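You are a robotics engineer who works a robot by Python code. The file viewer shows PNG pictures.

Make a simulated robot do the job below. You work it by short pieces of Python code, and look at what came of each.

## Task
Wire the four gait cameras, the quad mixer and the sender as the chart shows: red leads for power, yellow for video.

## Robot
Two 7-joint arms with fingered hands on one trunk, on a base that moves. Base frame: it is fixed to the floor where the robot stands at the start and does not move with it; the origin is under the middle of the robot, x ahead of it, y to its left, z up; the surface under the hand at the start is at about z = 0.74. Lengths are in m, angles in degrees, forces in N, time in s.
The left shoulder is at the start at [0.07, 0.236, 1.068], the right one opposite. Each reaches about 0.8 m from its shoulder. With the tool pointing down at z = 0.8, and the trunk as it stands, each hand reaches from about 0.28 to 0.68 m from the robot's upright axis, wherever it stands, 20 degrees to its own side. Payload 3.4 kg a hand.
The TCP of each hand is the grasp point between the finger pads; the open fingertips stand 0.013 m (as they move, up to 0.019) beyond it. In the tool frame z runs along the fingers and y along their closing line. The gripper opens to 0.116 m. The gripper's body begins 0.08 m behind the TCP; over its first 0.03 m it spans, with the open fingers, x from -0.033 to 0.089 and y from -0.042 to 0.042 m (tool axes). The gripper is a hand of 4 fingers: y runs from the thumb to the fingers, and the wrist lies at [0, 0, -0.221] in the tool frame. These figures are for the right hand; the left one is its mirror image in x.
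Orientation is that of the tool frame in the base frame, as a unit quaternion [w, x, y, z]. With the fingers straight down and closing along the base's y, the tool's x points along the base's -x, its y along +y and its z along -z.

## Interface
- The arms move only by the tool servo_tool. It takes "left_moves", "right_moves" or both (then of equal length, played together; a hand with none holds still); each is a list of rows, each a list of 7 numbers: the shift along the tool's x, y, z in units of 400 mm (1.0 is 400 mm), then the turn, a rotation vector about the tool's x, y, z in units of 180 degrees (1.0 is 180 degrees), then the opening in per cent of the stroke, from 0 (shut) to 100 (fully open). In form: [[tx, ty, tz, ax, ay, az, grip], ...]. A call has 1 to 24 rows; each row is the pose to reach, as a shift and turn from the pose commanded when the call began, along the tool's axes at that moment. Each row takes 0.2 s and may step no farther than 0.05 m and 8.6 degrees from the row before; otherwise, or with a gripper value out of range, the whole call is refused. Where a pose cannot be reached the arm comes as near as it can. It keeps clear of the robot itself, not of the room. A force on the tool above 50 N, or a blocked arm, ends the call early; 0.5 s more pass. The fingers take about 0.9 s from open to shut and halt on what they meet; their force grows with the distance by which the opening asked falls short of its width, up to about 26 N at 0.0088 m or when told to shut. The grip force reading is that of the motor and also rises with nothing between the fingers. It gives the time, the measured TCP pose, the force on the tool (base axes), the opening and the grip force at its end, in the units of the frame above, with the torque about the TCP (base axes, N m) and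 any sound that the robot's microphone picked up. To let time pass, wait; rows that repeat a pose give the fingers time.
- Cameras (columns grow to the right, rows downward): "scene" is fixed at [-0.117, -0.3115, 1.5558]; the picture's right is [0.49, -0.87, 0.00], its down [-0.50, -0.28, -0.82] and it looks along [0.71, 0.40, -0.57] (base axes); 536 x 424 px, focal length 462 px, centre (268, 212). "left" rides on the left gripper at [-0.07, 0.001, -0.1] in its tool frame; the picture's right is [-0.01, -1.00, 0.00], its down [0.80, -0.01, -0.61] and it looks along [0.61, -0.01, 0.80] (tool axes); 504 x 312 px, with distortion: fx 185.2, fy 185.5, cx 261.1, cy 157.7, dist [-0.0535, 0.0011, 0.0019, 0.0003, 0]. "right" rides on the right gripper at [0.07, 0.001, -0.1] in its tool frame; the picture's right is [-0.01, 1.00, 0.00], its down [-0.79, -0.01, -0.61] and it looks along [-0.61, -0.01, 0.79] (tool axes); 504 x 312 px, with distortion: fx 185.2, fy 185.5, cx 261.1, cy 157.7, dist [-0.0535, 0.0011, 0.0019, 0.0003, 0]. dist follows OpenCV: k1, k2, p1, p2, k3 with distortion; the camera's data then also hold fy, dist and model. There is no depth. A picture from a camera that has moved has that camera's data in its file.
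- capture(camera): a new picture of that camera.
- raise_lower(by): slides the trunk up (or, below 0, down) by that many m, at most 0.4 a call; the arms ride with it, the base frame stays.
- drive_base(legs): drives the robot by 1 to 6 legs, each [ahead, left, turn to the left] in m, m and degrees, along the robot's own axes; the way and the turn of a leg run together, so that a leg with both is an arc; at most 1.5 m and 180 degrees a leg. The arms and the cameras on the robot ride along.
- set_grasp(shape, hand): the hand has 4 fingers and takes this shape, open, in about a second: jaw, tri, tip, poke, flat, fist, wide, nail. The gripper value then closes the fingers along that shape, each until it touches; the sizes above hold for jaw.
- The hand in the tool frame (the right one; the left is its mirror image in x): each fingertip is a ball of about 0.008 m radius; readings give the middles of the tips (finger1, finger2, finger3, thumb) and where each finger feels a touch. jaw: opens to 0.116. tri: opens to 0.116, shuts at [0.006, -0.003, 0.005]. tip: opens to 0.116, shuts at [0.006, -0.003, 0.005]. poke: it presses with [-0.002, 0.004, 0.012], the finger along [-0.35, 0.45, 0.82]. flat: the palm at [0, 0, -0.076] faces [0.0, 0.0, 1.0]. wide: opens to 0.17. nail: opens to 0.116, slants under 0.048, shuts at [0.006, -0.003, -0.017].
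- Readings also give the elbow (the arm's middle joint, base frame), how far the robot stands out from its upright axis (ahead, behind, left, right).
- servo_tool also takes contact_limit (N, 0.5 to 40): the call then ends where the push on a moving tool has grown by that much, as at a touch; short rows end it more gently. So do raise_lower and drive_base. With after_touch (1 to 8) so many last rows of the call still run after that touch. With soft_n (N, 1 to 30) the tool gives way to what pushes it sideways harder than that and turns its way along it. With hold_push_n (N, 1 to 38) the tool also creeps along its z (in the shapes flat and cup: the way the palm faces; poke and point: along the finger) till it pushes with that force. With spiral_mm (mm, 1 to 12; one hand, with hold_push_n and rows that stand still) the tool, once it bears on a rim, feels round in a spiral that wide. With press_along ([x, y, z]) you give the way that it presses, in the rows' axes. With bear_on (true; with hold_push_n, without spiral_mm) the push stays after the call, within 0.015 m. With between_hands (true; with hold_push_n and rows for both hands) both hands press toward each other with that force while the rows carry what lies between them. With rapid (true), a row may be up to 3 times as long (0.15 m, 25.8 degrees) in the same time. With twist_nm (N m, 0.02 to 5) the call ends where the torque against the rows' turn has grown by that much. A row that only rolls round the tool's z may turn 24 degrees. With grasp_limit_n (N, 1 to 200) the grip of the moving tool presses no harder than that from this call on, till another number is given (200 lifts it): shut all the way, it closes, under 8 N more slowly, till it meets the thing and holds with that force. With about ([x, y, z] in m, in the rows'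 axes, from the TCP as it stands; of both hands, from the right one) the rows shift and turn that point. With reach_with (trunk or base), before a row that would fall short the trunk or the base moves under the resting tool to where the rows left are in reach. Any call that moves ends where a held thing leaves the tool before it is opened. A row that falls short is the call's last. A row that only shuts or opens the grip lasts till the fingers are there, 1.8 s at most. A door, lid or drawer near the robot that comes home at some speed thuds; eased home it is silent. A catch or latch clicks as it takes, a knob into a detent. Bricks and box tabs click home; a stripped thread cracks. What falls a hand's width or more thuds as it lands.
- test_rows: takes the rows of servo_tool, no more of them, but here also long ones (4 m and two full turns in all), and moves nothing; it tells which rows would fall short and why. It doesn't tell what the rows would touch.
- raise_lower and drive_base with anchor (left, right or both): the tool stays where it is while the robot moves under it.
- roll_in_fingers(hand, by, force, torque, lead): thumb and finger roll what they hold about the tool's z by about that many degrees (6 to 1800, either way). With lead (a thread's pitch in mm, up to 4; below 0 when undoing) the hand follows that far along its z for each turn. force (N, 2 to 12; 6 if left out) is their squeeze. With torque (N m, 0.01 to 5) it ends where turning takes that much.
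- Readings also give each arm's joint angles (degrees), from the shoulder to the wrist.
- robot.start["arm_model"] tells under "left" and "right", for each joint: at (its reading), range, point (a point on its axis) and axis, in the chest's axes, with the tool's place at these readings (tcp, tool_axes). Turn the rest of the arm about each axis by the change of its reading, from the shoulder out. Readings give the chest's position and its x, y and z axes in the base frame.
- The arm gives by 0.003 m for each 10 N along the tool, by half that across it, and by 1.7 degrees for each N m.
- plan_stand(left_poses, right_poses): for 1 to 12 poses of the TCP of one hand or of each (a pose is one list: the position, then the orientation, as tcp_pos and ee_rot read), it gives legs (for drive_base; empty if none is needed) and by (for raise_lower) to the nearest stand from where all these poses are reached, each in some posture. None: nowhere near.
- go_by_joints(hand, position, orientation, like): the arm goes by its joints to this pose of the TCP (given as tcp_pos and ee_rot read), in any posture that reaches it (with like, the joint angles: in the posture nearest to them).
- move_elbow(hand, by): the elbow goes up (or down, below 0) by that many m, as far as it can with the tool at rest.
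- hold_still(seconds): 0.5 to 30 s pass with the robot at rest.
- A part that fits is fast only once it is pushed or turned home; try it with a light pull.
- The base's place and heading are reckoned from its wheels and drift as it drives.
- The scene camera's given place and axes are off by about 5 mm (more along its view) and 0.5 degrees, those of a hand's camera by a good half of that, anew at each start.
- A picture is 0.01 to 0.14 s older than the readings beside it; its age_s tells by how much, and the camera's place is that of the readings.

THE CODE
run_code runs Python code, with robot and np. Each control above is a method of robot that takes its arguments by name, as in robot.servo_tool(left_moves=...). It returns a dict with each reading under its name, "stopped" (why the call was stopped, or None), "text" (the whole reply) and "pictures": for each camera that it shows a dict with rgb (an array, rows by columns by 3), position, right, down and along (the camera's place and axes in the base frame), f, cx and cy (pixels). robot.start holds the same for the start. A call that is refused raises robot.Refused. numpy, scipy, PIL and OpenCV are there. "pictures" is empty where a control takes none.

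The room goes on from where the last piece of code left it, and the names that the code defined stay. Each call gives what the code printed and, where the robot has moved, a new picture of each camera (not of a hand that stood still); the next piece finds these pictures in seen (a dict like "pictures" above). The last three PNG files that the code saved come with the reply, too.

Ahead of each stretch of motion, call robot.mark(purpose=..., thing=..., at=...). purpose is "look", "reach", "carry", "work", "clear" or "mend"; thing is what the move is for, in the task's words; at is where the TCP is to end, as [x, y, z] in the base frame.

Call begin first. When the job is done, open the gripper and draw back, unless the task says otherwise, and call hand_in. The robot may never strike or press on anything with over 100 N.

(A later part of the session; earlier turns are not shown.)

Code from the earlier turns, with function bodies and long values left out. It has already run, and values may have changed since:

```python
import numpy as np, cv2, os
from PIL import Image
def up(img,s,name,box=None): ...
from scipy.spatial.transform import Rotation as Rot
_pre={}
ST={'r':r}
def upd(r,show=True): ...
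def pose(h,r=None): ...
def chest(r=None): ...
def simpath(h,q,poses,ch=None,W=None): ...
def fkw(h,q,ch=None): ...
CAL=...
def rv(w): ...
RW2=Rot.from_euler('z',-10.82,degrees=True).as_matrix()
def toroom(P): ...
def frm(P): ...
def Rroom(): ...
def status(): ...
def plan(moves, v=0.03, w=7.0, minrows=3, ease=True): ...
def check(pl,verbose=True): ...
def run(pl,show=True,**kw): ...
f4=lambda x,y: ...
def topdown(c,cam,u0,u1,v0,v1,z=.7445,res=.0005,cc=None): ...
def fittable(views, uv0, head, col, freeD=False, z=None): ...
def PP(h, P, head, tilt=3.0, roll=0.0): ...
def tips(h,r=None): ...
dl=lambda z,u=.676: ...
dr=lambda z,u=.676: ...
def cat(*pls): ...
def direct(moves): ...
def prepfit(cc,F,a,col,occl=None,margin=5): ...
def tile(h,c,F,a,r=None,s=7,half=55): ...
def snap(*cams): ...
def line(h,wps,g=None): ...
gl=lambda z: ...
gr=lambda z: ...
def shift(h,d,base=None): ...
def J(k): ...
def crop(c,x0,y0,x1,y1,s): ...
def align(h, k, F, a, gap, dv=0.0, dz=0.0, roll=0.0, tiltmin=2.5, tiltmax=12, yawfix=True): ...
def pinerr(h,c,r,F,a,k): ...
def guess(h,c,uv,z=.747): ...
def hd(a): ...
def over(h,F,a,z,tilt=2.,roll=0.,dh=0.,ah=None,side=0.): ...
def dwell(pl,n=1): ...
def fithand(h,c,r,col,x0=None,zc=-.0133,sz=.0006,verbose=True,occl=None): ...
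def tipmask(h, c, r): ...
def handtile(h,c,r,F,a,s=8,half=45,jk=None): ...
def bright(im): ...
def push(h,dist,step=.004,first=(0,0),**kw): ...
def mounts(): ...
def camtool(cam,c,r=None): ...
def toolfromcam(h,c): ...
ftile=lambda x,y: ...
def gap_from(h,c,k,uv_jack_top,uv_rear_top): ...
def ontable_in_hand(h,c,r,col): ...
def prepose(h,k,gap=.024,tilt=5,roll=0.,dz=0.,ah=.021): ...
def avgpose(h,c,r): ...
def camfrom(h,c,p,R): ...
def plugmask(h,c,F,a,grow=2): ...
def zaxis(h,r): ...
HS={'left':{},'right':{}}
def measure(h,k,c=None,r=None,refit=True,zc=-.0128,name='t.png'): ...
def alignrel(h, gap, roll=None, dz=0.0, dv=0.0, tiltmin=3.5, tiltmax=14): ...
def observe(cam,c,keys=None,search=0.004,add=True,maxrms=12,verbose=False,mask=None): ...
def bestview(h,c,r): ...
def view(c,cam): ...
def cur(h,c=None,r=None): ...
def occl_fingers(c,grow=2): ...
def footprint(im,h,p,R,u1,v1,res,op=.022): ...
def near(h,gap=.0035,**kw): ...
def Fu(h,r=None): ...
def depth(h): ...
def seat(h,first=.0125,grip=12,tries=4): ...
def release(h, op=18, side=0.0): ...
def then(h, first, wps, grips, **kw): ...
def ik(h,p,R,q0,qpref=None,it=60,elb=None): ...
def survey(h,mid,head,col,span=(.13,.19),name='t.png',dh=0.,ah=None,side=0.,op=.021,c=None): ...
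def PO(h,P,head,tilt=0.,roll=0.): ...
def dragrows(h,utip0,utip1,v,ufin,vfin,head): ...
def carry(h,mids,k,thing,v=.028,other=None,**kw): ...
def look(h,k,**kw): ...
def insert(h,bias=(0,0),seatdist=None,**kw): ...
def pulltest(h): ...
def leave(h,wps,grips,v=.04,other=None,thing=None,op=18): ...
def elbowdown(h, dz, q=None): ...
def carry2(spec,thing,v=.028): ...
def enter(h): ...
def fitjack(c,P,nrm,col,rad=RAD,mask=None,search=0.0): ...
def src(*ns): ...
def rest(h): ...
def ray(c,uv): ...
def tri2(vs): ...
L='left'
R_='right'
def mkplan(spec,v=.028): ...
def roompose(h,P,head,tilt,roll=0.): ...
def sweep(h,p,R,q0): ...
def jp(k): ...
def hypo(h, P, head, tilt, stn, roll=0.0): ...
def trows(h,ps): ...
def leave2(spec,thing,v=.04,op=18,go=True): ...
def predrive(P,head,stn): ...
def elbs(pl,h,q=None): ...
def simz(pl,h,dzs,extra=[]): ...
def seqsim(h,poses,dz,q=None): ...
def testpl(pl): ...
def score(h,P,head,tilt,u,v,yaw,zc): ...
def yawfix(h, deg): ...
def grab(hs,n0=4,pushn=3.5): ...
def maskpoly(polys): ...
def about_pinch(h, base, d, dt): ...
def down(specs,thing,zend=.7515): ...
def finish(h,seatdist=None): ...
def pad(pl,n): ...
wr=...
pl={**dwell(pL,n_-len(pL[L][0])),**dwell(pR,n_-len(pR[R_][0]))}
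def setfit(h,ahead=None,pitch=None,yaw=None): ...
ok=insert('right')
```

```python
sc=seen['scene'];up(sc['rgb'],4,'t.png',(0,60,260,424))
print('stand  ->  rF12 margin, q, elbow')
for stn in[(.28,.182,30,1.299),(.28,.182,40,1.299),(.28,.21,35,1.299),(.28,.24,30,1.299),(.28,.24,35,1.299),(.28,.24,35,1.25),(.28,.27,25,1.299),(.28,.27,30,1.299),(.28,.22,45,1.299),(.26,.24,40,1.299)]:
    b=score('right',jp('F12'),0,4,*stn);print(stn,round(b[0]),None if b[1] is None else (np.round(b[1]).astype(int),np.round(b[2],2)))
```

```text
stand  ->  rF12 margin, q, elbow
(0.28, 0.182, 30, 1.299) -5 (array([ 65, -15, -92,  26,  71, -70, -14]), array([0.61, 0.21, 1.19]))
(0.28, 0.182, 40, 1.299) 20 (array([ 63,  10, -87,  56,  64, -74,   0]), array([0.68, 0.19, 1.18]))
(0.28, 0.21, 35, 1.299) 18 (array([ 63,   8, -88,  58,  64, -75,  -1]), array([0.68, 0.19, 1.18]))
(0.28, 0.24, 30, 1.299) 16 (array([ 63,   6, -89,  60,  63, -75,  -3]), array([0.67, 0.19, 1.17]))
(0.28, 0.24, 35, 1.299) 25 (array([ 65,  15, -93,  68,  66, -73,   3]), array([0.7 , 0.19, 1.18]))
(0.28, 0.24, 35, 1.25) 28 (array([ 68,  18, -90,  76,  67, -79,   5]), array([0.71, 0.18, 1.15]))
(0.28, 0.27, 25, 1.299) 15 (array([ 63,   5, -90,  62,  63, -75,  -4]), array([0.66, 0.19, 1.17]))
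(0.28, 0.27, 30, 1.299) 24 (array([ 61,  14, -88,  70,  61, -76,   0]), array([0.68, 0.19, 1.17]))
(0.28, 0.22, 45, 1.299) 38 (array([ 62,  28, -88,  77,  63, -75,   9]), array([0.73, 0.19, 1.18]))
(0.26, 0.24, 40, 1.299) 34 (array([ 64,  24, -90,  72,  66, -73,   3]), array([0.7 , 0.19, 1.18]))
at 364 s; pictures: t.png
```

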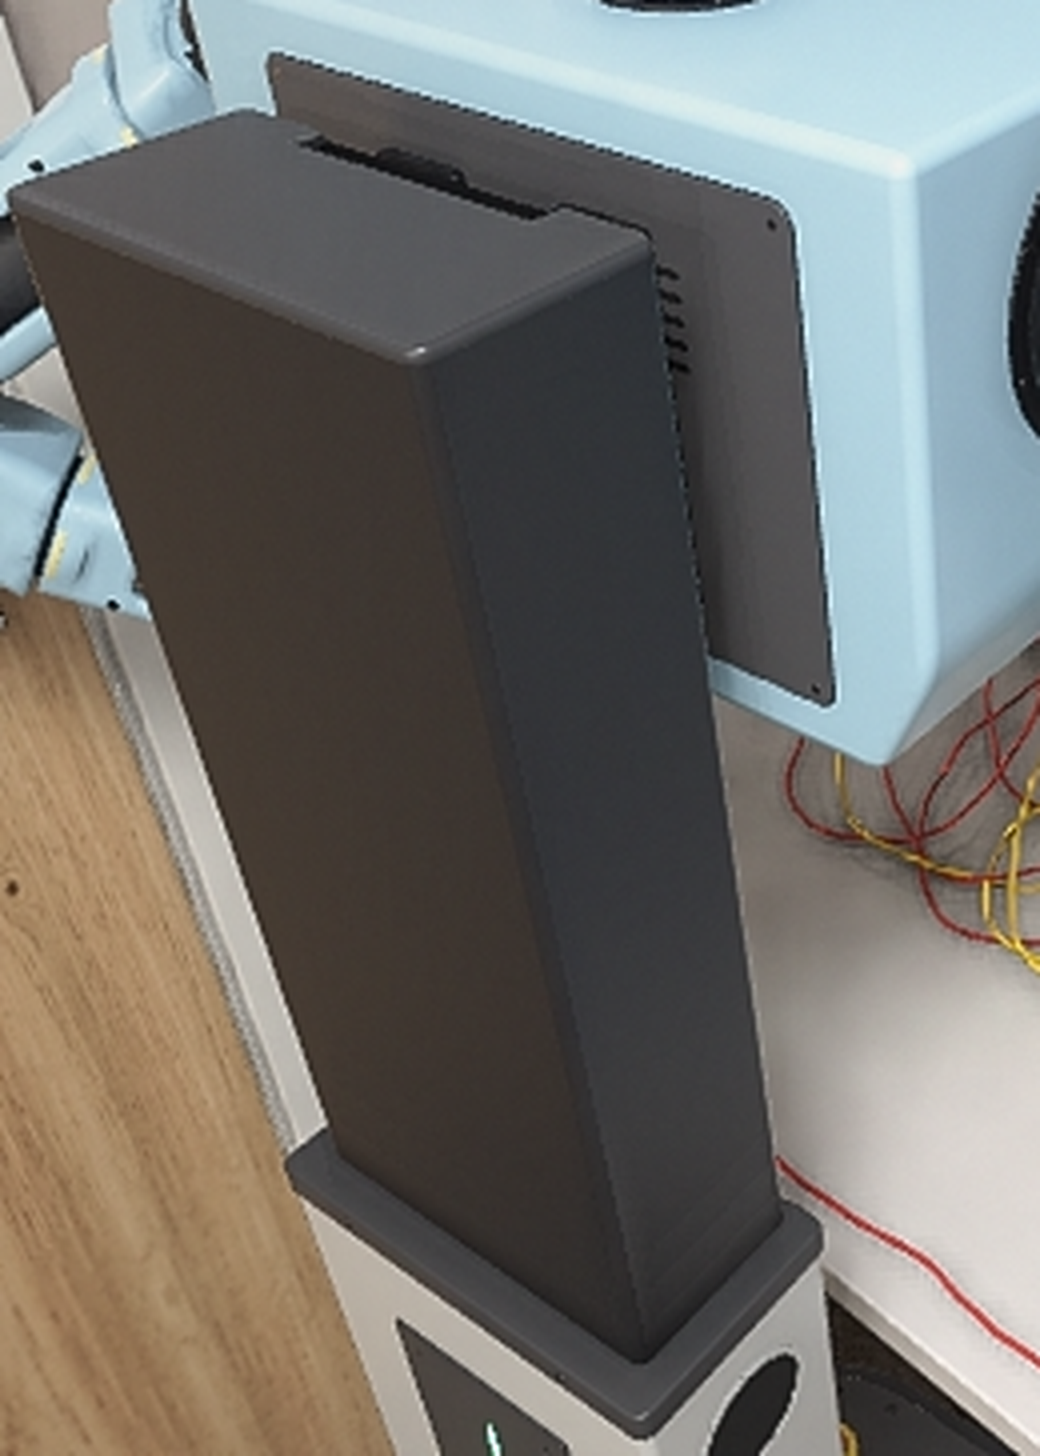

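```python
o,C=chest();svw=view(sc,'scene')
def inrobot(px,z):
    P=frm(guess('scene',sc,(px[0]/4-.4,60+px[1]/4-.4),z));return np.round((P-np.array([o[0],o[1],0]))@C,3)
print('collar');
for z in(.70,.75,.80,.85,.9):print(z,inrobot((285,1163),z),inrobot((640,1422),z),inrobot((826,1222),z))
print('top')
for z in(1.25,1.3,1.33,1.36):print(z,inrobot((5,192),z),inrobot((415,362),z),inrobot((655,235),z))
```

```text
collar
0.7 [-0.092  0.282  0.7  ] [-0.095  0.005  0.7  ] [0.046 0.003 0.7  ]
0.75 [-0.11   0.239  0.75 ] [-0.113 -0.022  0.75 ] [ 0.019 -0.024  0.75 ]
0.8 [-0.129  0.195  0.8  ] [-0.132 -0.049  0.8  ] [-0.007 -0.051  0.8  ]
0.85 [-0.148  0.152  0.85 ] [-0.15  -0.076  0.85 ] [-0.034 -0.077  0.85 ]
0.9 [-0.166  0.109  0.9  ] [-0.169 -0.103  0.9  ] [-0.06  -0.104  0.9  ]
top
1.25 [-0.043  0.322  1.25 ] [-0.05   0.059  1.25 ] [0.077 0.065 1.25 ]
1.3 [-0.103  0.195  1.3  ] [-0.109 -0.025  1.3  ] [-0.002 -0.02   1.3  ]
1.33 [-0.139  0.119  1.33 ] [-0.144 -0.076  1.33 ] [-0.05  -0.071  1.33 ]
1.36 [-0.175  0.043  1.36 ] [-0.179 -0.126  1.36 ] [-0.098 -0.122  1.36 ]
at 364 s; pictures: none, as the robot has not moved
```

```python
print({k:np.round(v@RW2,3) for k,v in CAL['pts'].items()})
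for stn in[(.27,.235,33,1.299),(.27,.24,29,1.299),(.27,.24,36,1.299)]:
    P=jp('F12');ps=[hypo(R_,(.53,.27,.87),-4,2,stn),hypo(R_,(.61,.38,.90),0,3,stn),hypo(R_,(P[0]-.04,P[1],P[2]),0,4,stn,-3),hypo(R_,(P[0]+.006,P[1],P[2]),0,4,stn,-3)]
    print(stn,trows(R_,ps).split('\n')[0][:300],'column corner u %.3f'%(stn[0]-.06*np.cos(np.radians(stn[2]))+.105*np.sin(np.radians(stn[2]))))
    q=seqsim(R_,[('',ps[0]),('',ps[1]),('pre',ps[2]),('F12',ps[3])],0)
    el=(fkw(R_,q)[2][3]-chest()[0])@chest()[1];print('   elbow in room',np.round(Rot.from_euler('z',stn[2],degrees=True).apply(el)+np.array([stn[0],stn[1],stn[3]]),3))
wr=[PP(R_,(.70,.153,.906),-3,4,-2),PP(R_,(.595,.08,.878),-30,2),PP(R_,(.46,-.06,.825),-68,0),PP(R_,(.37,-.145,.797),-86,0),PP(R_,(.335,-.168,.786),-90,0)]
pl=then(R_,release(R_,18),wr,[20]*5,v=.04);print(check(pl),testpl(pl),elbs(pl,R_)[-1])
```

```text
{'L10l': array([0.723, 0.539, 0.747]), 'L10r': array([ 0.724, -0.07 ,  0.746]), 'L1l': array([0.327, 0.437, 0.746]), 'L1r': array([ 0.33, -0.18,  0.74]), 'L2l': array([0.363, 0.584, 0.746]), 'L2r': array([ 0.361, -0.026,  0.746]), 'L3l': array([0.409, 0.489, 0.747]), 'L3r': array([ 0.381, -0.125,  0.741]), 'L4r': array([ 0.448, -0.028,  0.747]), 'L5r': array([ 0.528, -0.011,  0.747]), 'L6r': array([ 0.556, -0.093,  0.747]), 'L8r': array([ 0.662, -0.042,  0.747]), 'L9l': array([0.695, 0.448, 0.747])}
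(0.27, 0.235, 33, 1.299) every row is in reach column corner u 0.277
  pre   [ 39   0 -51  66  24 -95 -12] min margin [ 84  23  94  36 140  10 160] err 0.0000 [0.56 0.   1.1 ]
  F12   [ 44  -1 -49  56  26 -90 -18] min margin [105  22  96  54 138  20 154] err 0.0000 [0.58 0.01 1.12]
   elbow in room [0.612 0.205 1.116]
(0.27, 0.24, 29, 1.299) every row is in reach column corner u 0.268
  pre   [ 40  -5 -53  61  24 -93 -14] min margin [ 86  18  92  38 140  10 158] err 0.0000 [0.57 0.02 1.1 ]
  F12   [ 46  -6 -50  49  26 -88 -21] min margin [106  17  94  47 138  22 151] err 0.0000 [0.58 0.03 1.13]
   elbow in room [0.601 0.211 1.127]
(0.27, 0.24, 36, 1.299) every row is in reach column corner u 0.283
  pre   [ 36   5 -49  72  25 -96 -10] min margin [ 82  28  96  32 139  10 162] err 0.0000 [ 0.56 -0.02  1.09]
  F12   [ 41   5 -47  63  27 -93 -16] min margin [102  28  98  61 137  19 156] err 0.0000 [ 0.58 -0.02  1.1 ]
   elbow in room [0.622 0.2   1.105]
  sim right 20 rows end q [-62  78 -36 122 -13 -39  98] margins [  4  40  92  10 132  12  74] err 0.0000 elbow v -0.31..-0.08 zmin 1.06
every row is in reach
True True [ 0.365 -0.314  1.245]
at 364 s; pictures: scene
```

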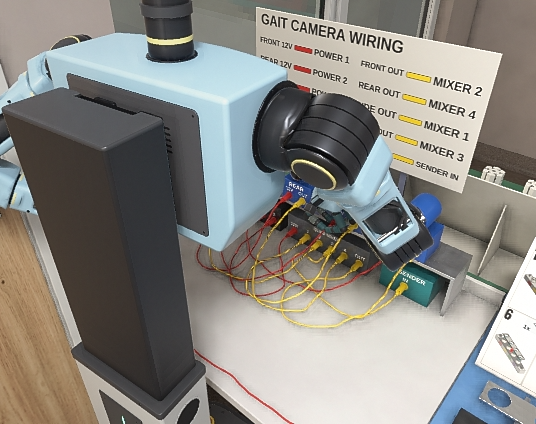

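```python
cl=robot.capture(camera='left')['pictures']['left']
F,a=survey('left',guess('left',cur('left',cl),(264,162))[:2],90,'r',c=cl,name='s.png',span=(.08,.11))
```

```text
plug mid (0.3271, 0.4334) head 90.5 grow -0.26 rms 0.073 []
at 364 s; pictures: s.png
```

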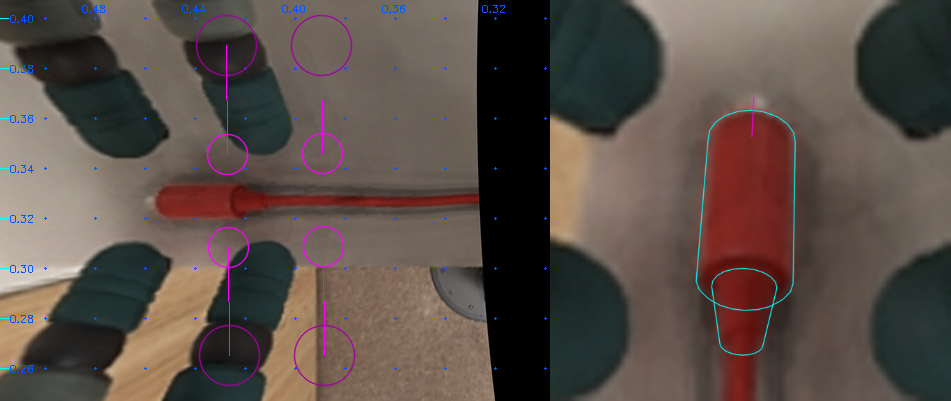

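```python
F,a=HS[L]['tF'],HS[L]['ta'];g0=over(L,F,a,.749,0)
midsL=[PP(L,(0.385,0.44,0.785),80,0),PP(L,(0.485,0.47,0.805),52,0),PP(L,(0.59,0.515,0.808),20,2,-2),PP(L,(0.677,0.531,0.79),2,4,-4)]
wl=[g0,shift(L,(0,0,.014),g0)]+midsL+[prepose(L,'P1',tilt=4,dz=-.002,roll=-4),PP(L,jp('P1'),0,4,-4)]
plx=plan({L:line(L,wl)},v=.028)
for dz in(0,-.015,-.03):
    q=elbowdown(L,dz) if dz else ST['r']['left_joint angles'];Q=simpath(L,q,plx[L][0]);e=np.array([toroom(x[2]) for x in Q]);qs=np.array([x[0] for x in Q]);rg=_pre[L][5]
    print(dz,np.round(q),np.round(e[e[:,1].argmax()],3),np.round(e[-1],3),np.round(qs[-1]),np.round(np.minimum(qs-rg[:,0],rg[:,1]-qs).min(0)))
```

```text
0 [-59.  39. -23. 127.  -2. -61.  39.] [0.3   0.634 1.124] [0.434 0.568 1.093] [ 27.  32. -41.  63.  47. -67. -82.] [ 11.  55. 106.  18. 117.  42.  90.]
-0.015 [-33.  60. -54. 127.  -0. -62.  67.] [0.325 0.661 1.16 ] [0.446 0.586 1.114] [ 34.  37. -57.  63.  57. -62. -78.] [ 35.  60.  90.  18. 107.  49.  94.]
-0.03 [-33.  60. -54. 127.  -0. -62.  67.] [0.325 0.661 1.16 ] [0.446 0.586 1.114] [ 34.  37. -57.  63.  57. -62. -78.] [ 35.  60.  90.  18. 107.  49.  94.]
at 364 s; pictures: none, as the robot has not moved
```

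```python
def simlist(h,q,wps,p0):
    out=[]
    for P in wps:
        rr=Rot.from_matrix(p0[1].T@P[1]).as_rotvec();ps=[(p0[0]+(P[0]-p0[0])*f,p0[1]@rv(rr*f)) for f in np.linspace(0,1,7)[1:]]
        Q=simpath(h,q,ps);q=Q[-1][0];p0=P;out+=Q
    e=np.array([toroom(x[2]) for x in out]);qs=np.array([x[0] for x in out]);rg=_pre[h][5]
    print('   q',np.round(q).astype(int),'vmax at',np.round(e[e[:,1].argmax()],3),'end',np.round(e[-1],3),'margins',np.round(np.minimum(qs-rg[:,0],rg[:,1]-qs).min(0)).astype(int),'err %.4f'%max(x[1] for x in out))
    return q
for half in[(0.47,0.41,0.795,62),(0.50,0.38,0.795,60),(0.44,0.42,0.79,72)]:
    H=PP(L,half[:3],half[3],0);print(half)
    q1=simlist(L,np.array(ST['r']['left_joint angles']),[g0,shift(L,(0,0,.014),g0),PP(L,(0.38,0.425,0.782),83,0),H],pose(L))
    for dz in(0,-.02,-.035):
        q2=elbowdown(L,dz,q1) if dz else q1;print('  dz',dz,np.round(q2),np.round(toroom(fkw(L,q2)[2][3]),3))
        simlist(L,q2,[PP(L,(0.59,0.51,0.808),22,2,-2),PP(L,(0.677,0.531,0.79),2,4,-4),PP(L,jp('P1'),0,4,-4)],H)
```

```text
(0.47, 0.41, 0.795, 62)
   q [-26  38 -34 122  13 -79  10] vmax at [0.192 0.569 1.106] end [0.226 0.568 1.086] margins [  9  59 113  18 151  36 133] err 0.0000
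  dz 0 [-26.  38. -34. 122.  13. -79.  10.] [0.226 0.568 1.086]
   q [ 26  32 -41  63  47 -67 -83] vmax at [0.304 0.628 1.117] end [0.433 0.567 1.092] margins [ 43  55 106  23 117  37  89] err 0.0000
  dz -0.02 [-39.  12. -15. 122.  -0. -82. -17.] [0.171 0.452 1.072]
   q [ 20  23 -22  63  33 -73 -90] vmax at [0.333 0.561 1.061] end [0.424 0.534 1.069] margins [ 31  38 125  23 130  31  82] err 0.0000
  dz -0.035 [-39.  12. -15. 122.  -0. -82. -17.] [0.171 0.452 1.072]
   q [ 20  23 -22  63  33 -73 -90] vmax at [0.333 0.561 1.061] end [0.424 0.534 1.069] margins [ 31  38 125  23 130  31  82] err 0.0000
(0.5, 0.38, 0.795, 60)
   q [-19  31 -38 118  11 -83   8] vmax at [0.161 0.566 1.129] end [0.251 0.541 1.062] margins [  9  54 109  18 153  32 133] err 0.0000
  dz 0 [-19.  31. -38. 118.  11. -83.   8.] [0.251 0.541 1.062]
   q [ 26  32 -40  63  47 -67 -83] vmax at [0.303 0.627 1.116] end [0.433 0.566 1.092] margins [ 49  55 107  27 117  33  89] err 0.0000
  dz -0.02 [-30.  13. -23. 118.  -0. -85. -11.] [0.207 0.461 1.053]
   q [ 21  25 -26  63  36 -72 -89] vmax at [0.322 0.572 1.068] end [0.425 0.541 1.073] margins [ 38  40 121  27 127  30  83] err 0.0000
  dz -0.035 [-30.  13. -23. 118.  -0. -85. -11.] [0.207 0.461 1.053]
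   q [ 21  25 -26  63  36 -72 -89] vmax at [0.322 0.572 1.068] end [0.425 0.541 1.073] margins [ 38  40 121  27 127  30  83] err 0.0000
(0.44, 0.42, 0.79, 72)
   q [-34  39 -30 123  10 -75  19] vmax at [0.187 0.568 1.109] end [0.201 0.568 1.1  ] margins [  9  59 117  18 154  40 133] err 0.0000
  dz 0 [-34.  39. -30. 123.  10. -75.  19.] [0.201 0.568 1.1  ]
   q [ 27  32 -41  63  47 -67 -83] vmax at [0.305 0.629 1.118] end [0.434 0.567 1.093] margins [ 37  55 106  22 117  40  89] err 0.0000
  dz -0.02 [-45.  12. -13. 123.  -0. -77.  -8.] [0.149 0.454 1.089]
   q [ 21  24 -25  63  35 -72 -89] vmax at [0.321 0.569 1.066] end [0.425 0.539 1.072] margins [ 26  39 122  22 128  33  83] err 0.0000
  dz -0.035 [-45.  12. -13. 123.  -0. -77.  -8.] [0.149 0.454 1.089]
   q [ 21  24 -25  63  35 -72 -89] vmax at [0.321 0.569 1.066] end [0.425 0.539 1.072] margins [ 26  39 122  22 128  33  83] err 0.0000
at 364 s; pictures: none, as the robot has not moved
```

```python
wr=[PP(R_,(.70,.153,.906),-3,4,-2),PP(R_,(.60,.105,.878),-28,2),PP(R_,(.49,.055,.835),-65,0)]
pR=then(R_,release(R_,18),wr,[20]*3,v=.04);n_=len(pR[R_][0])
pL=plan({L:([over(L,F,a,.771,0),over(L,F,a,.7515,0)],[19,19])},v=.018);pL=pad(pL,n_-len(pL[L][0]));pl={**pR,**pL}
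assert check(pl) and testpl(pl)
robot.mark(purpose="reach",thing="red lead for POWER 1 and FRONT 12V, left plug",at=[float(x) for x in pl[L][0][-1][0]]);run(pl)
ok=grab([L]);print(ok)
```

```text
sim right 15 rows end q [-20  36 -47 129   8 -89  38] margins [ 46  40  92  15 132  12 134] err 0.0000 elbow v -0.20..-0.08 zmin 1.05
  sim left 15 rows end q [-54  36 -25 119  -2 -57  38] margins [  8  59 122  17 162  54 133] err 0.0000 elbow v 0.55..0.56 zmin 1.14
every row is in reach
t 368.7 stopped: None | base [0.3157, 0.1257, -3.3] chest [0.3154, 0.1281, 1.2985] {"left joints allow a turn about the tool's z of": [290.0, -110.0], "right joints allow a turn about the tool's z of": [140.0, -280.0]}
  left uvz [0.3256 0.4065 0.7372] q [-55  36 -25 120  -2 -57  38] elb [0.134 0.553 1.148] F [-0.3  0.4 -0.6] open 0.0219 gf 0.1
  right uvz [0.4795 0.0726 0.8179] q [-20  37 -47 129   8 -89  38] elb [ 0.343 -0.199  1.073] F [ 0.2  0.4 -0.3] open 0.0227 gf 0.1
  miss right [-2.5  0.4 -0.1] mm [-0.3  0.   0.2]
  miss left [-1.7 -1.4  2.7] mm [-0.2 -0.   0.1]
  left tips z [0.7485 0.7497 0.7513 0.7484] y [ 0.0075  0.0128 -0.0117 -0.0061] ysum 24.5 F [0.8, 0.3, 1.4] gf 4.9 open 0.0 zaxis -0.01469954954954955 [None, [0.0174, 0.0071, -0.016], [0.0188, -0.0063, -0.0169], None] None 371.3
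True
at 371 s; pictures: scene, right, left
```

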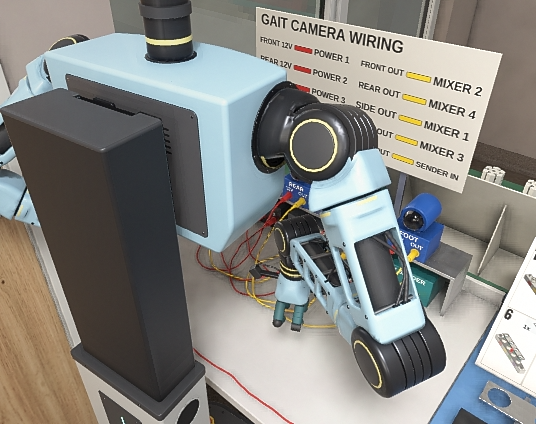

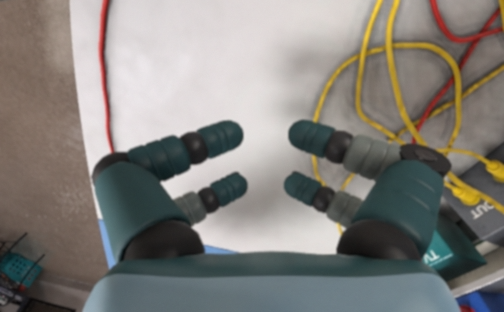

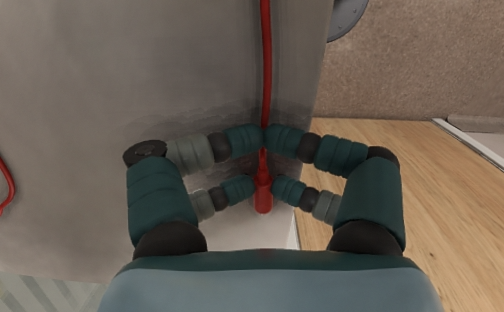

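```python
wl=[shift(L,(0.002,0.001,.014)),PP(L,(0.385,0.43,0.782),82,0),PP(L,(0.47,0.42,0.795),62,0)]
pl=plan({L:line(L,wl)},v=.028);assert check(pl)
robot.mark(purpose="carry",thing="red lead to POWER 1",at=[float(x) for x in prepose(L,'P1',tilt=4,dz=-.002,roll=-4)[0]]);run(pl)
zmin=fkw(L,elbowdown(L,-.04))[2][3][2]-fkw(L,np.array(ST['r']['left_joint angles']))[2][3][2];print('lowest',zmin)
upd(robot.move_elbow(hand='left',by=float(max(zmin*.95,-.016))))
wl=[PP(L,(0.59,0.51,0.808),22,2,-2),PP(L,(0.677,0.531,0.79),2,4,-4),prepose(L,'P1',tilt=4,dz=-.002,roll=-4)]
pl=dwell(plan({L:line(L,wl)},v=.028));ok=check(pl);print(elbs(pl,L)[::2])
if ok and ST['r'].get('left_touch'):HS[L]['roll']=-4.;run(pl)
```

```text
sim left 7 rows end q [-26  40 -33 122  15 -78  10] margins [ 11  61 114  19 149  37 134] err 0.0000 elbow v 0.56..0.58 zmin 1.09
t 373.3 stopped: None | base [0.3157, 0.1257, -3.3] chest [0.3168, 0.1271, 1.2997] {'left_touch': [None, [0.0184, 0.0079, -0.017], [0.0194, -0.0055, -0.0159], None], "left joints allow a turn about the tool's z of": [250.0, -130.0]}
  left uvz [0.4608 0.4031 0.777 ] q [-27  39 -32 122  13 -78  10] elb [0.224 0.573 1.087] F [ 0.   0.4 -0.4] open 0.0 gf 4.9
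  right uvz [0.4798 0.0719 0.8172] q [-20  37 -47 129   8 -89  38] elb [ 0.341 -0.198  1.074] F [-0.5  0.3 -0.1] open 0.0227 gf 0.0
  miss left [-0.3 -0.1 -1. ] mm [0.3 0.1 0.3]
lowest -0.016710747833450057
t 374.3 stopped: None | base [0.3157, 0.1257, -3.3] chest [0.3165, 0.1269, 1.2995] {'left_touch': [None, [0.0185, 0.0072, -0.0159], [0.0189, -0.0061, -0.0156], None]}
  left uvz [0.46   0.4031 0.7769] q [-35  26 -21 122   7 -80  -4] elb [0.186 0.517 1.077] F [ 0.7 -0.6  0.5] open 0.0 gf 5.3
  right uvz [0.4796 0.0717 0.8172] q [-20  36 -47 129   8 -89  38] elb [ 0.341 -0.198  1.074] F [-0.2 -0.4 -0.8] open 0.0227 gf 0.1
  sim left 13 rows end q [ 16  32 -30  73  41 -70 -83] margins [ 33  51 117  22 123  34  89] err 0.0000 elbow v 0.53..0.60 zmin 1.08
[[0.195 0.525 1.079]
 [0.222 0.561 1.084]
 [0.254 0.584 1.088]
 [0.29  0.594 1.088]
 [0.332 0.593 1.084]
 [0.381 0.573 1.078]
 [0.394 0.565 1.077]]
at 374 s; pictures: scene, left
```

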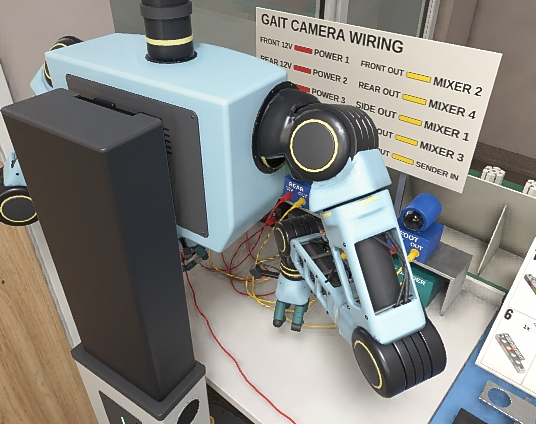

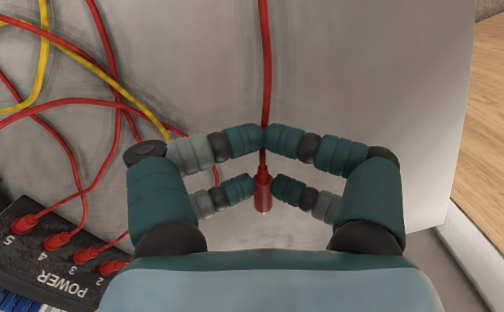

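```python
wl=[PP(L,(0.575,0.478,0.812),26,2,-1),PP(L,(0.672,0.528,0.792),2,4,-4),prepose(L,'P1',tilt=4,dz=-.002,roll=-4)]
pl=dwell(plan({L:line(L,wl)},v=.026));ok=check(pl);print(elbs(pl,L)[:,1].max());assert ok and testpl(pl)
HS[L]['roll']=-4.
robot.mark(purpose="carry",thing="red lead to POWER 1",at=[float(x) for x in wl[-1][0]]);run(pl)
```

```text
sim left 14 rows end q [ 16  32 -30  73  40 -71 -84] margins [ 33  50 117  22 123  33  88] err 0.0000 elbow v 0.52..0.59 zmin 1.08
0.593
every row is in reach
t 377.5 stopped: None | base [0.3157, 0.1257, -3.3] chest [0.3171, 0.1278, 1.2998] {'left_touch': [None, [0.0182, 0.0064, -0.0163], [0.0187, -0.0057, -0.0162], None], "left joints allow a turn about the tool's z of": [100.0, -260.0]}
  left uvz [0.6989 0.5272 0.7555] q [ 16  32 -30  74  40 -71 -83] elb [0.392 0.567 1.075] F [ 0.1  0.  -0.1] open 0.0 gf 5.0
  right uvz [0.4801 0.0721 0.8171] q [-20  37 -47 129   8 -89  38] elb [ 0.34  -0.199  1.074] F [-0.3 -0.5 -0.6] open 0.0227 gf 0.2
  miss left [ 2.2 -2.   0.2] mm [-0.1 -0.1 -0.2]
at 377 s; pictures: scene, left
```

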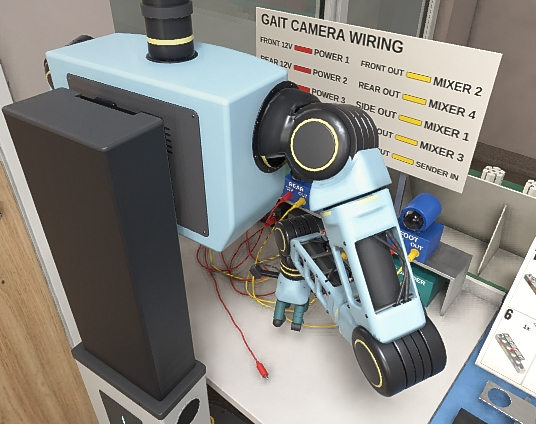

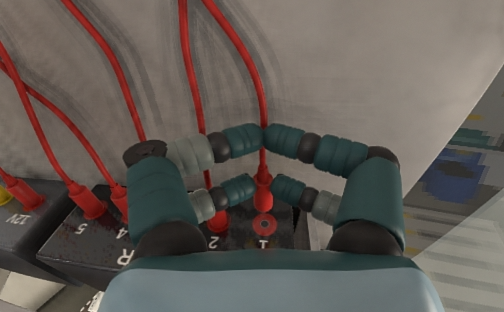

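```python
d=look(L,'P1')
```

```text
in hand left ahead 23.1 y -0.5 z -14.3 yaw -2.1 pitch(down) 3.6 grow 0.04 rms 0.080 touch [[0.0182, 0.0064, -0.0163], [0.0187, -0.0057, -0.0162]]
  axis z from touch -0.014685344827586206
  ring d [ 0.1 -0.4] amp 71 rms 0.3 rad 0.0111 n 36 | pin-jack mm [-19.6  -0.9   0.5] axis yaw 2.0 up 0.4
at 377 s; pictures: t.png
```

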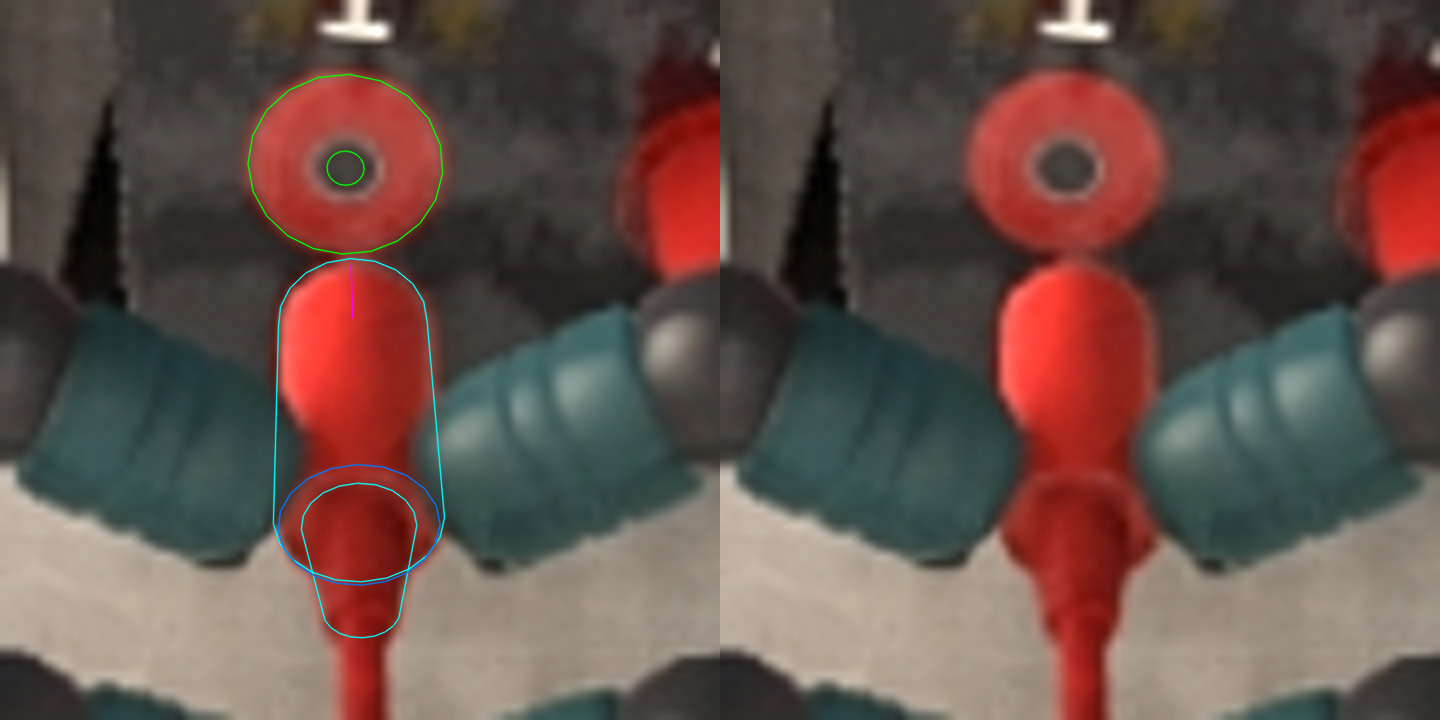

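```python
ok=insert('left',bias=(.0003,0));print(ok);status()
sc=robot.capture(camera='scene')['pictures']['scene'];Image.fromarray(topdown(sc,'scene',0.28,0.70,-0.10,0.50,res=.0005)).save('t.png')
```

```text
ring d [0.9 0.4] amp 58 rms 0.4 rad 0.0107 n 29 | pin-jack mm [-3.8  0.7 -1. ] axis yaw 0.0 up 0.3
  enter: depth 1.7 F [-5.4  0.3 -0.4] gf 4.7  None
did not enter
False
t 380.0 stopped: None | base [0.3157, 0.1257, -3.3] chest [0.3152, 0.1283, 1.2987] {'left_touch': [None, [0.0175, 0.007, -0.0155], [0.0189, -0.0057, -0.0158], None], "left joints allow a turn about the tool's z of": [90.0, -300.0]}
  left uvz [0.7201 0.5305 0.7565] q [ 21  29 -31  66  41 -71 -88] elb [0.418 0.554 1.078] F [-5.4  0.3 -0.4] open 0.0 gf 4.7
  right uvz [0.4799 0.0721 0.8172] q [-20  37 -47 129   8 -89  38] elb [ 0.342 -0.199  1.072] F [-0.7 -0.1  0.1] open 0.0227 gf 0.1
at 380 s; pictures: scene, left, a.png, t.png
```

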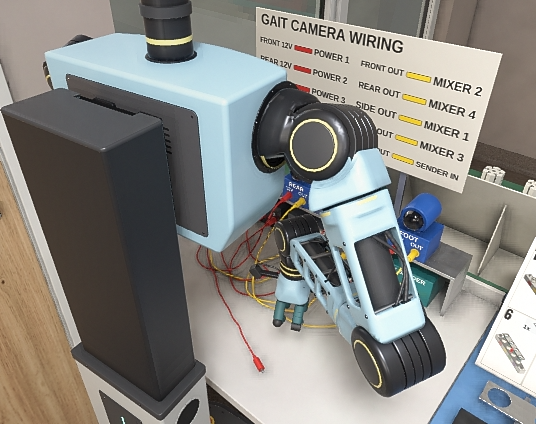

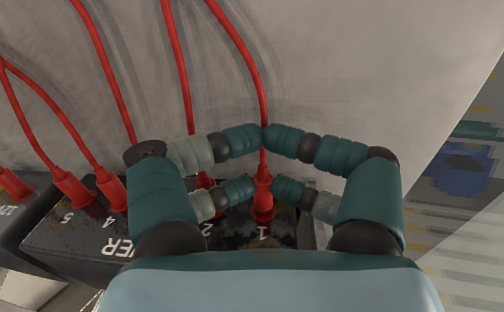

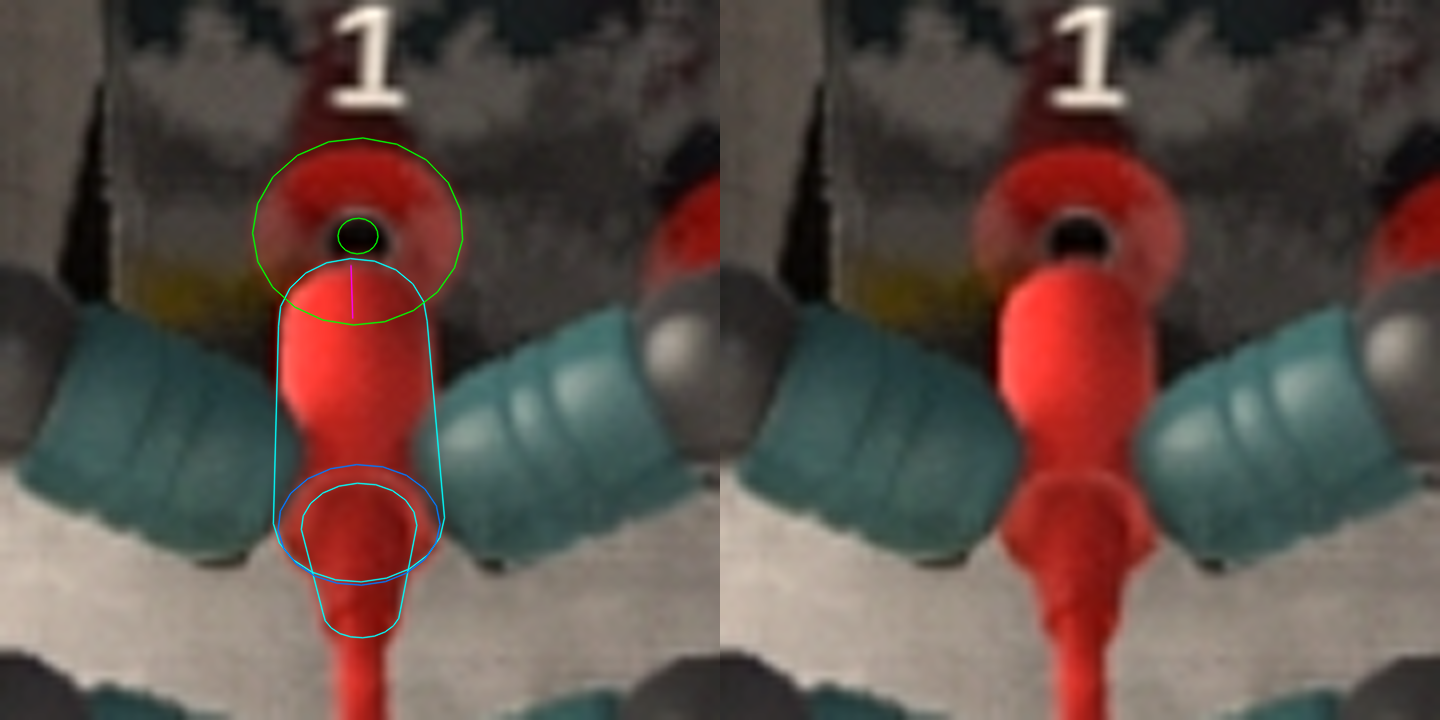

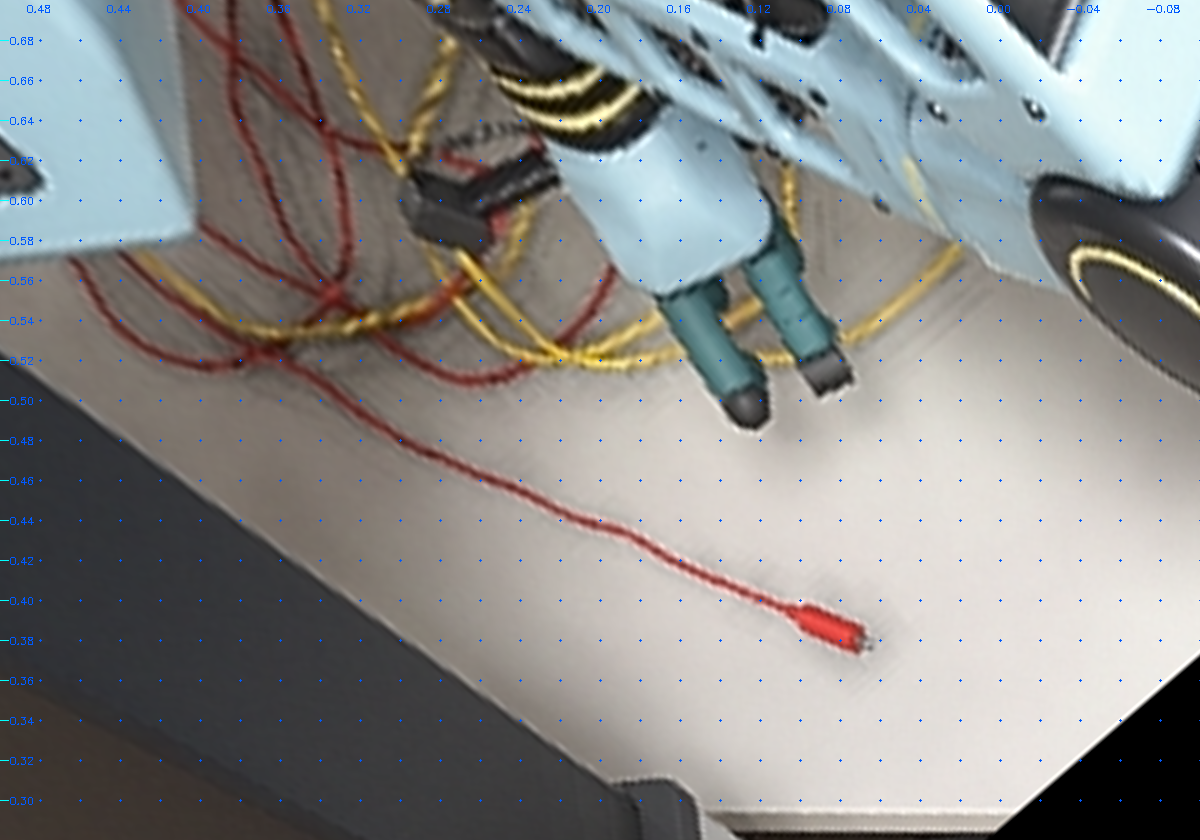

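```python
c=robot.capture(camera=L)['pictures'][L];c0=HS[L]['c']
Image.fromarray(np.hstack([bright(crop(c0,233,170,293,235,12)),bright(crop(c,233,170,293,235,12))])).save('t.png')
dd=measure(L,'P1',c,refit=False,name='s.png');HS[L]['p0']=pose(L)[0];print(dd)
```

```text
ring d [0.8 1.1] amp 75 rms 0.6 rad 0.0105 n 23 | pin-jack mm [ 1.7  0.2 -0.7] axis yaw 0.1 up 0.2
[ 0.0017  0.0002 -0.0007]
at 380 s; pictures: t.png, s.png
```

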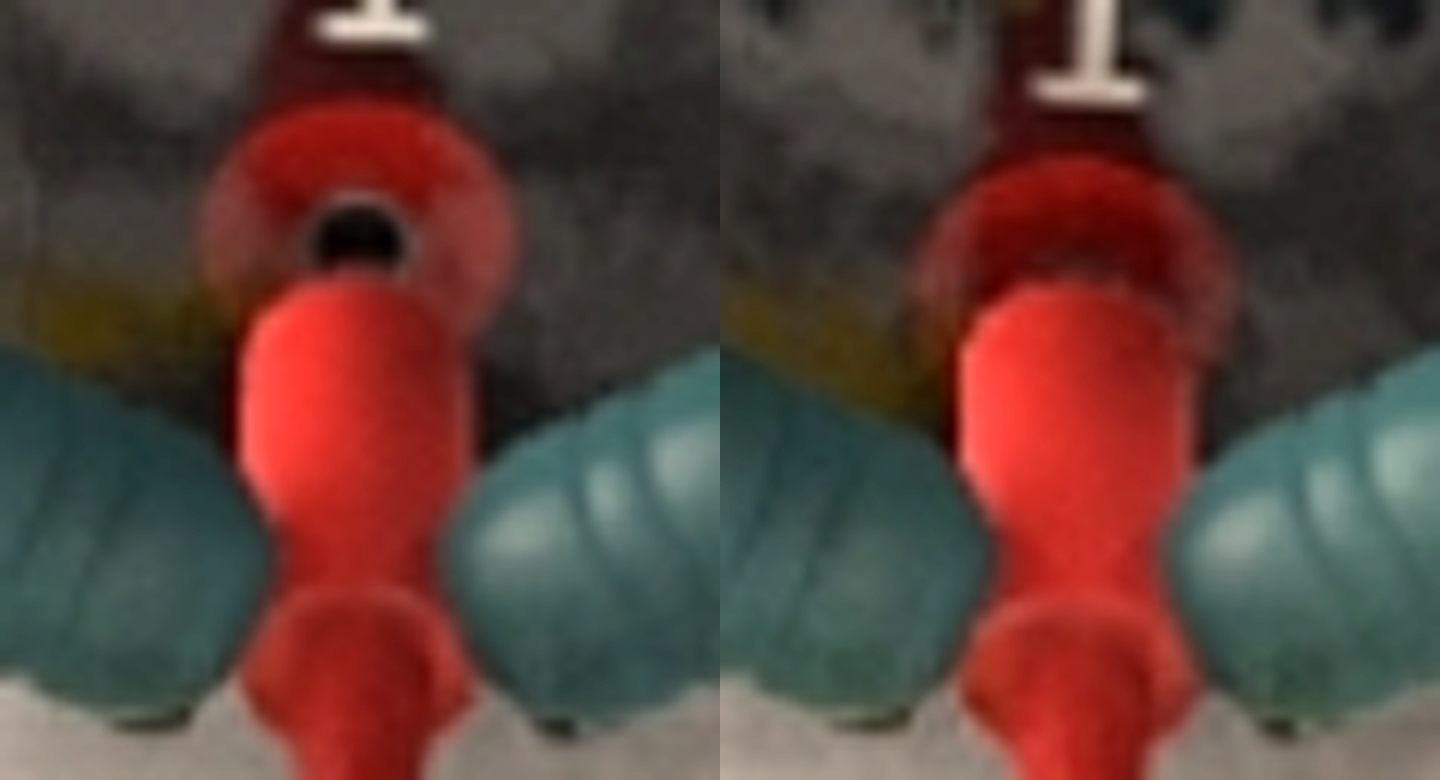

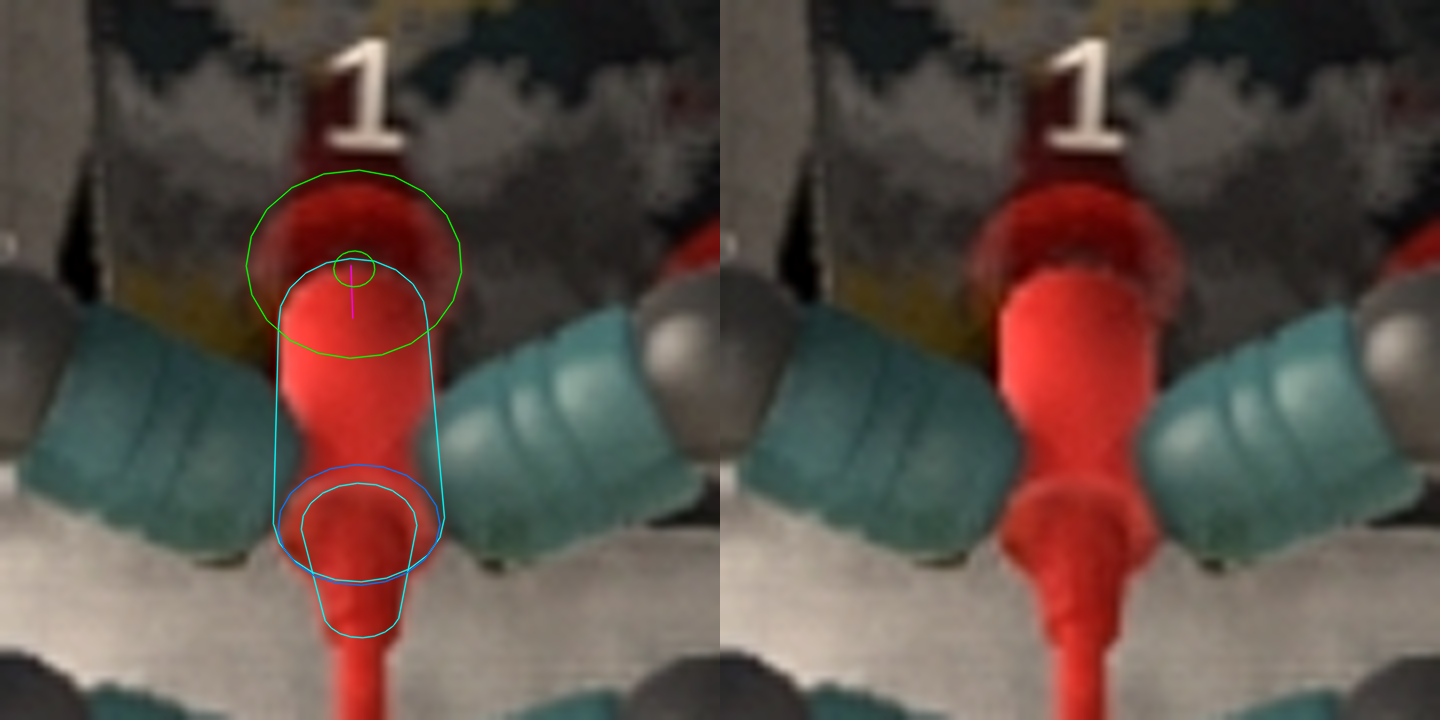

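```python
robot.mark(purpose="work",thing="push the plug into POWER 1",at=[float(x) for x in shift(L,(.008,0,0))[0]])
ok=rest(L);print(ok);status()
```

```text
went [9.6 0.6 0.9] F [-19.   -0.2   2.7] M [-0.05, -0.33, -0.04] gf 12.2 |  {'left_touch': [None, [0.0176, 0.0067, -0.0164], [0.0189, -0.0066, -0.0168], None], 'heard': 'snap'}
  seat: depth 11.3
  pull 9.2 mm -> -0.2 N None
  pull 10.6 mm -> 1.6 N None
  pull 11.4 mm -> 2.8 N None
True
t 383.9 stopped: None | base [0.3158, 0.1257, -3.3] chest [0.3181, 0.1282, 1.2989] {'left_touch': [None, [0.0172, 0.0072, -0.017], [0.0187, -0.0059, -0.0168], None], "left joints allow a turn about the tool's z of": [90.0, -300.0]}
  left uvz [0.7263 0.5306 0.7565] q [ 22  29 -31  65  41 -71 -88] elb [0.423 0.553 1.077] F [2.8 0.2 0.8] open 0.0 gf 11.7
  right uvz [0.4809 0.0722 0.818 ] q [-20  37 -47 129   8 -89  38] elb [ 0.34  -0.198  1.076] F [-0.   0.1 -0.1] open 0.0227 gf 0.1
at 384 s; pictures: scene, left, a.png
```

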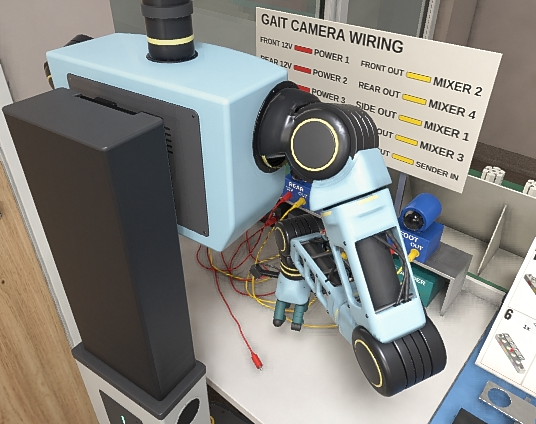

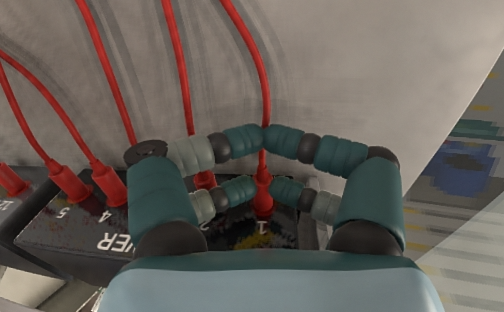

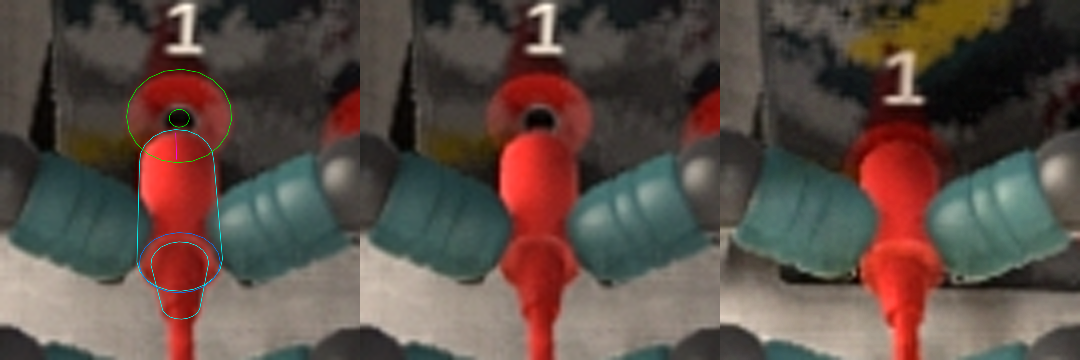

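```python
sc=seen['scene'];F1,a1=fittable([('scene',sc)],guess('scene',sc,(257,362))[:2],-113,'r')
P1=toroom(F1-a1*.021)+np.array([.005,.003,0]);h1=np.degrees(np.arctan2(*(a1@Rroom())[[1,0]]));print(P1,h1)
wl=[PP(L,(.70,.525,.82),2,5,-3),PP(L,(.615,.455,.862),8,8),PP(L,(.53,.375,.875),18,12)]
wr=[PP(R_,(.435,.078,.812),(h1-65)/2-3,0),PP(R_,(P1[0],P1[1],.786),h1,0)]
pL=then(L,release(L,18),wl,[30,50,60],v=.035);n_=len(pL[L][0]);pR=plan({R_:(wr,[20,20])},v=.03,minrows=9);pR=pad(pR,n_-len(pR[R_][0]));pl={**pL,**pR}
ok=check(pl);e=elbs(pl,L);print(e[::3],e[-1],elbs(pl,R_)[-1]);print(ok,testpl(pl))
D_=(.27,.24,35.)
def afterdrive(P,stn,f=1.):
    o=toroom(chest()[0]);y0=np.degrees(np.arctan2(*(chest()[1][:,0]@Rroom())[[1,0]]))
    d=Rot.from_euler('z',(stn[2]-y0)*f,degrees=True).apply(np.array(P)-o);return np.round(d+o+f*np.array([stn[0]-o[0],stn[1]-o[1],0]),3)
print('left elbow in the turn',[afterdrive(e[-1],D_,f) for f in(.33,.66,1)],'hand',afterdrive((.53,.375,.875),D_))
```

```text
plug mid (0.3878, 0.0917) head -113.2 grow -0.11 rms 0.080 []
[0.3954 0.1006 0.747 ] -113.24096374499463
  sim left 13 rows end q [-20  36 -39 134   2 -89 -28] margins [ 46  51 108  10 122  26  84] err 0.0000 elbow v 0.55..0.60 zmin 1.07
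  sim right 13 rows end q [-37  19 -46 117 -14 -79  81] margins [ 29  42 100  15 150  26  91] err 0.0000 elbow v -0.20..-0.13 zmin 1.07
[[0.425 0.554 1.08 ]
 [0.412 0.567 1.082]
 [0.338 0.597 1.086]
 [0.288 0.591 1.084]
 [0.248 0.563 1.074]] [0.248 0.563 1.074] [ 0.252 -0.133  1.074]
every row is in reach
False True
left elbow in the turn [array([0.182, 0.571, 1.074]), array([0.119, 0.57 , 1.074]), array([0.059, 0.56 , 1.074])] hand [0.396 0.525 0.875]
at 384 s; pictures: scene
```

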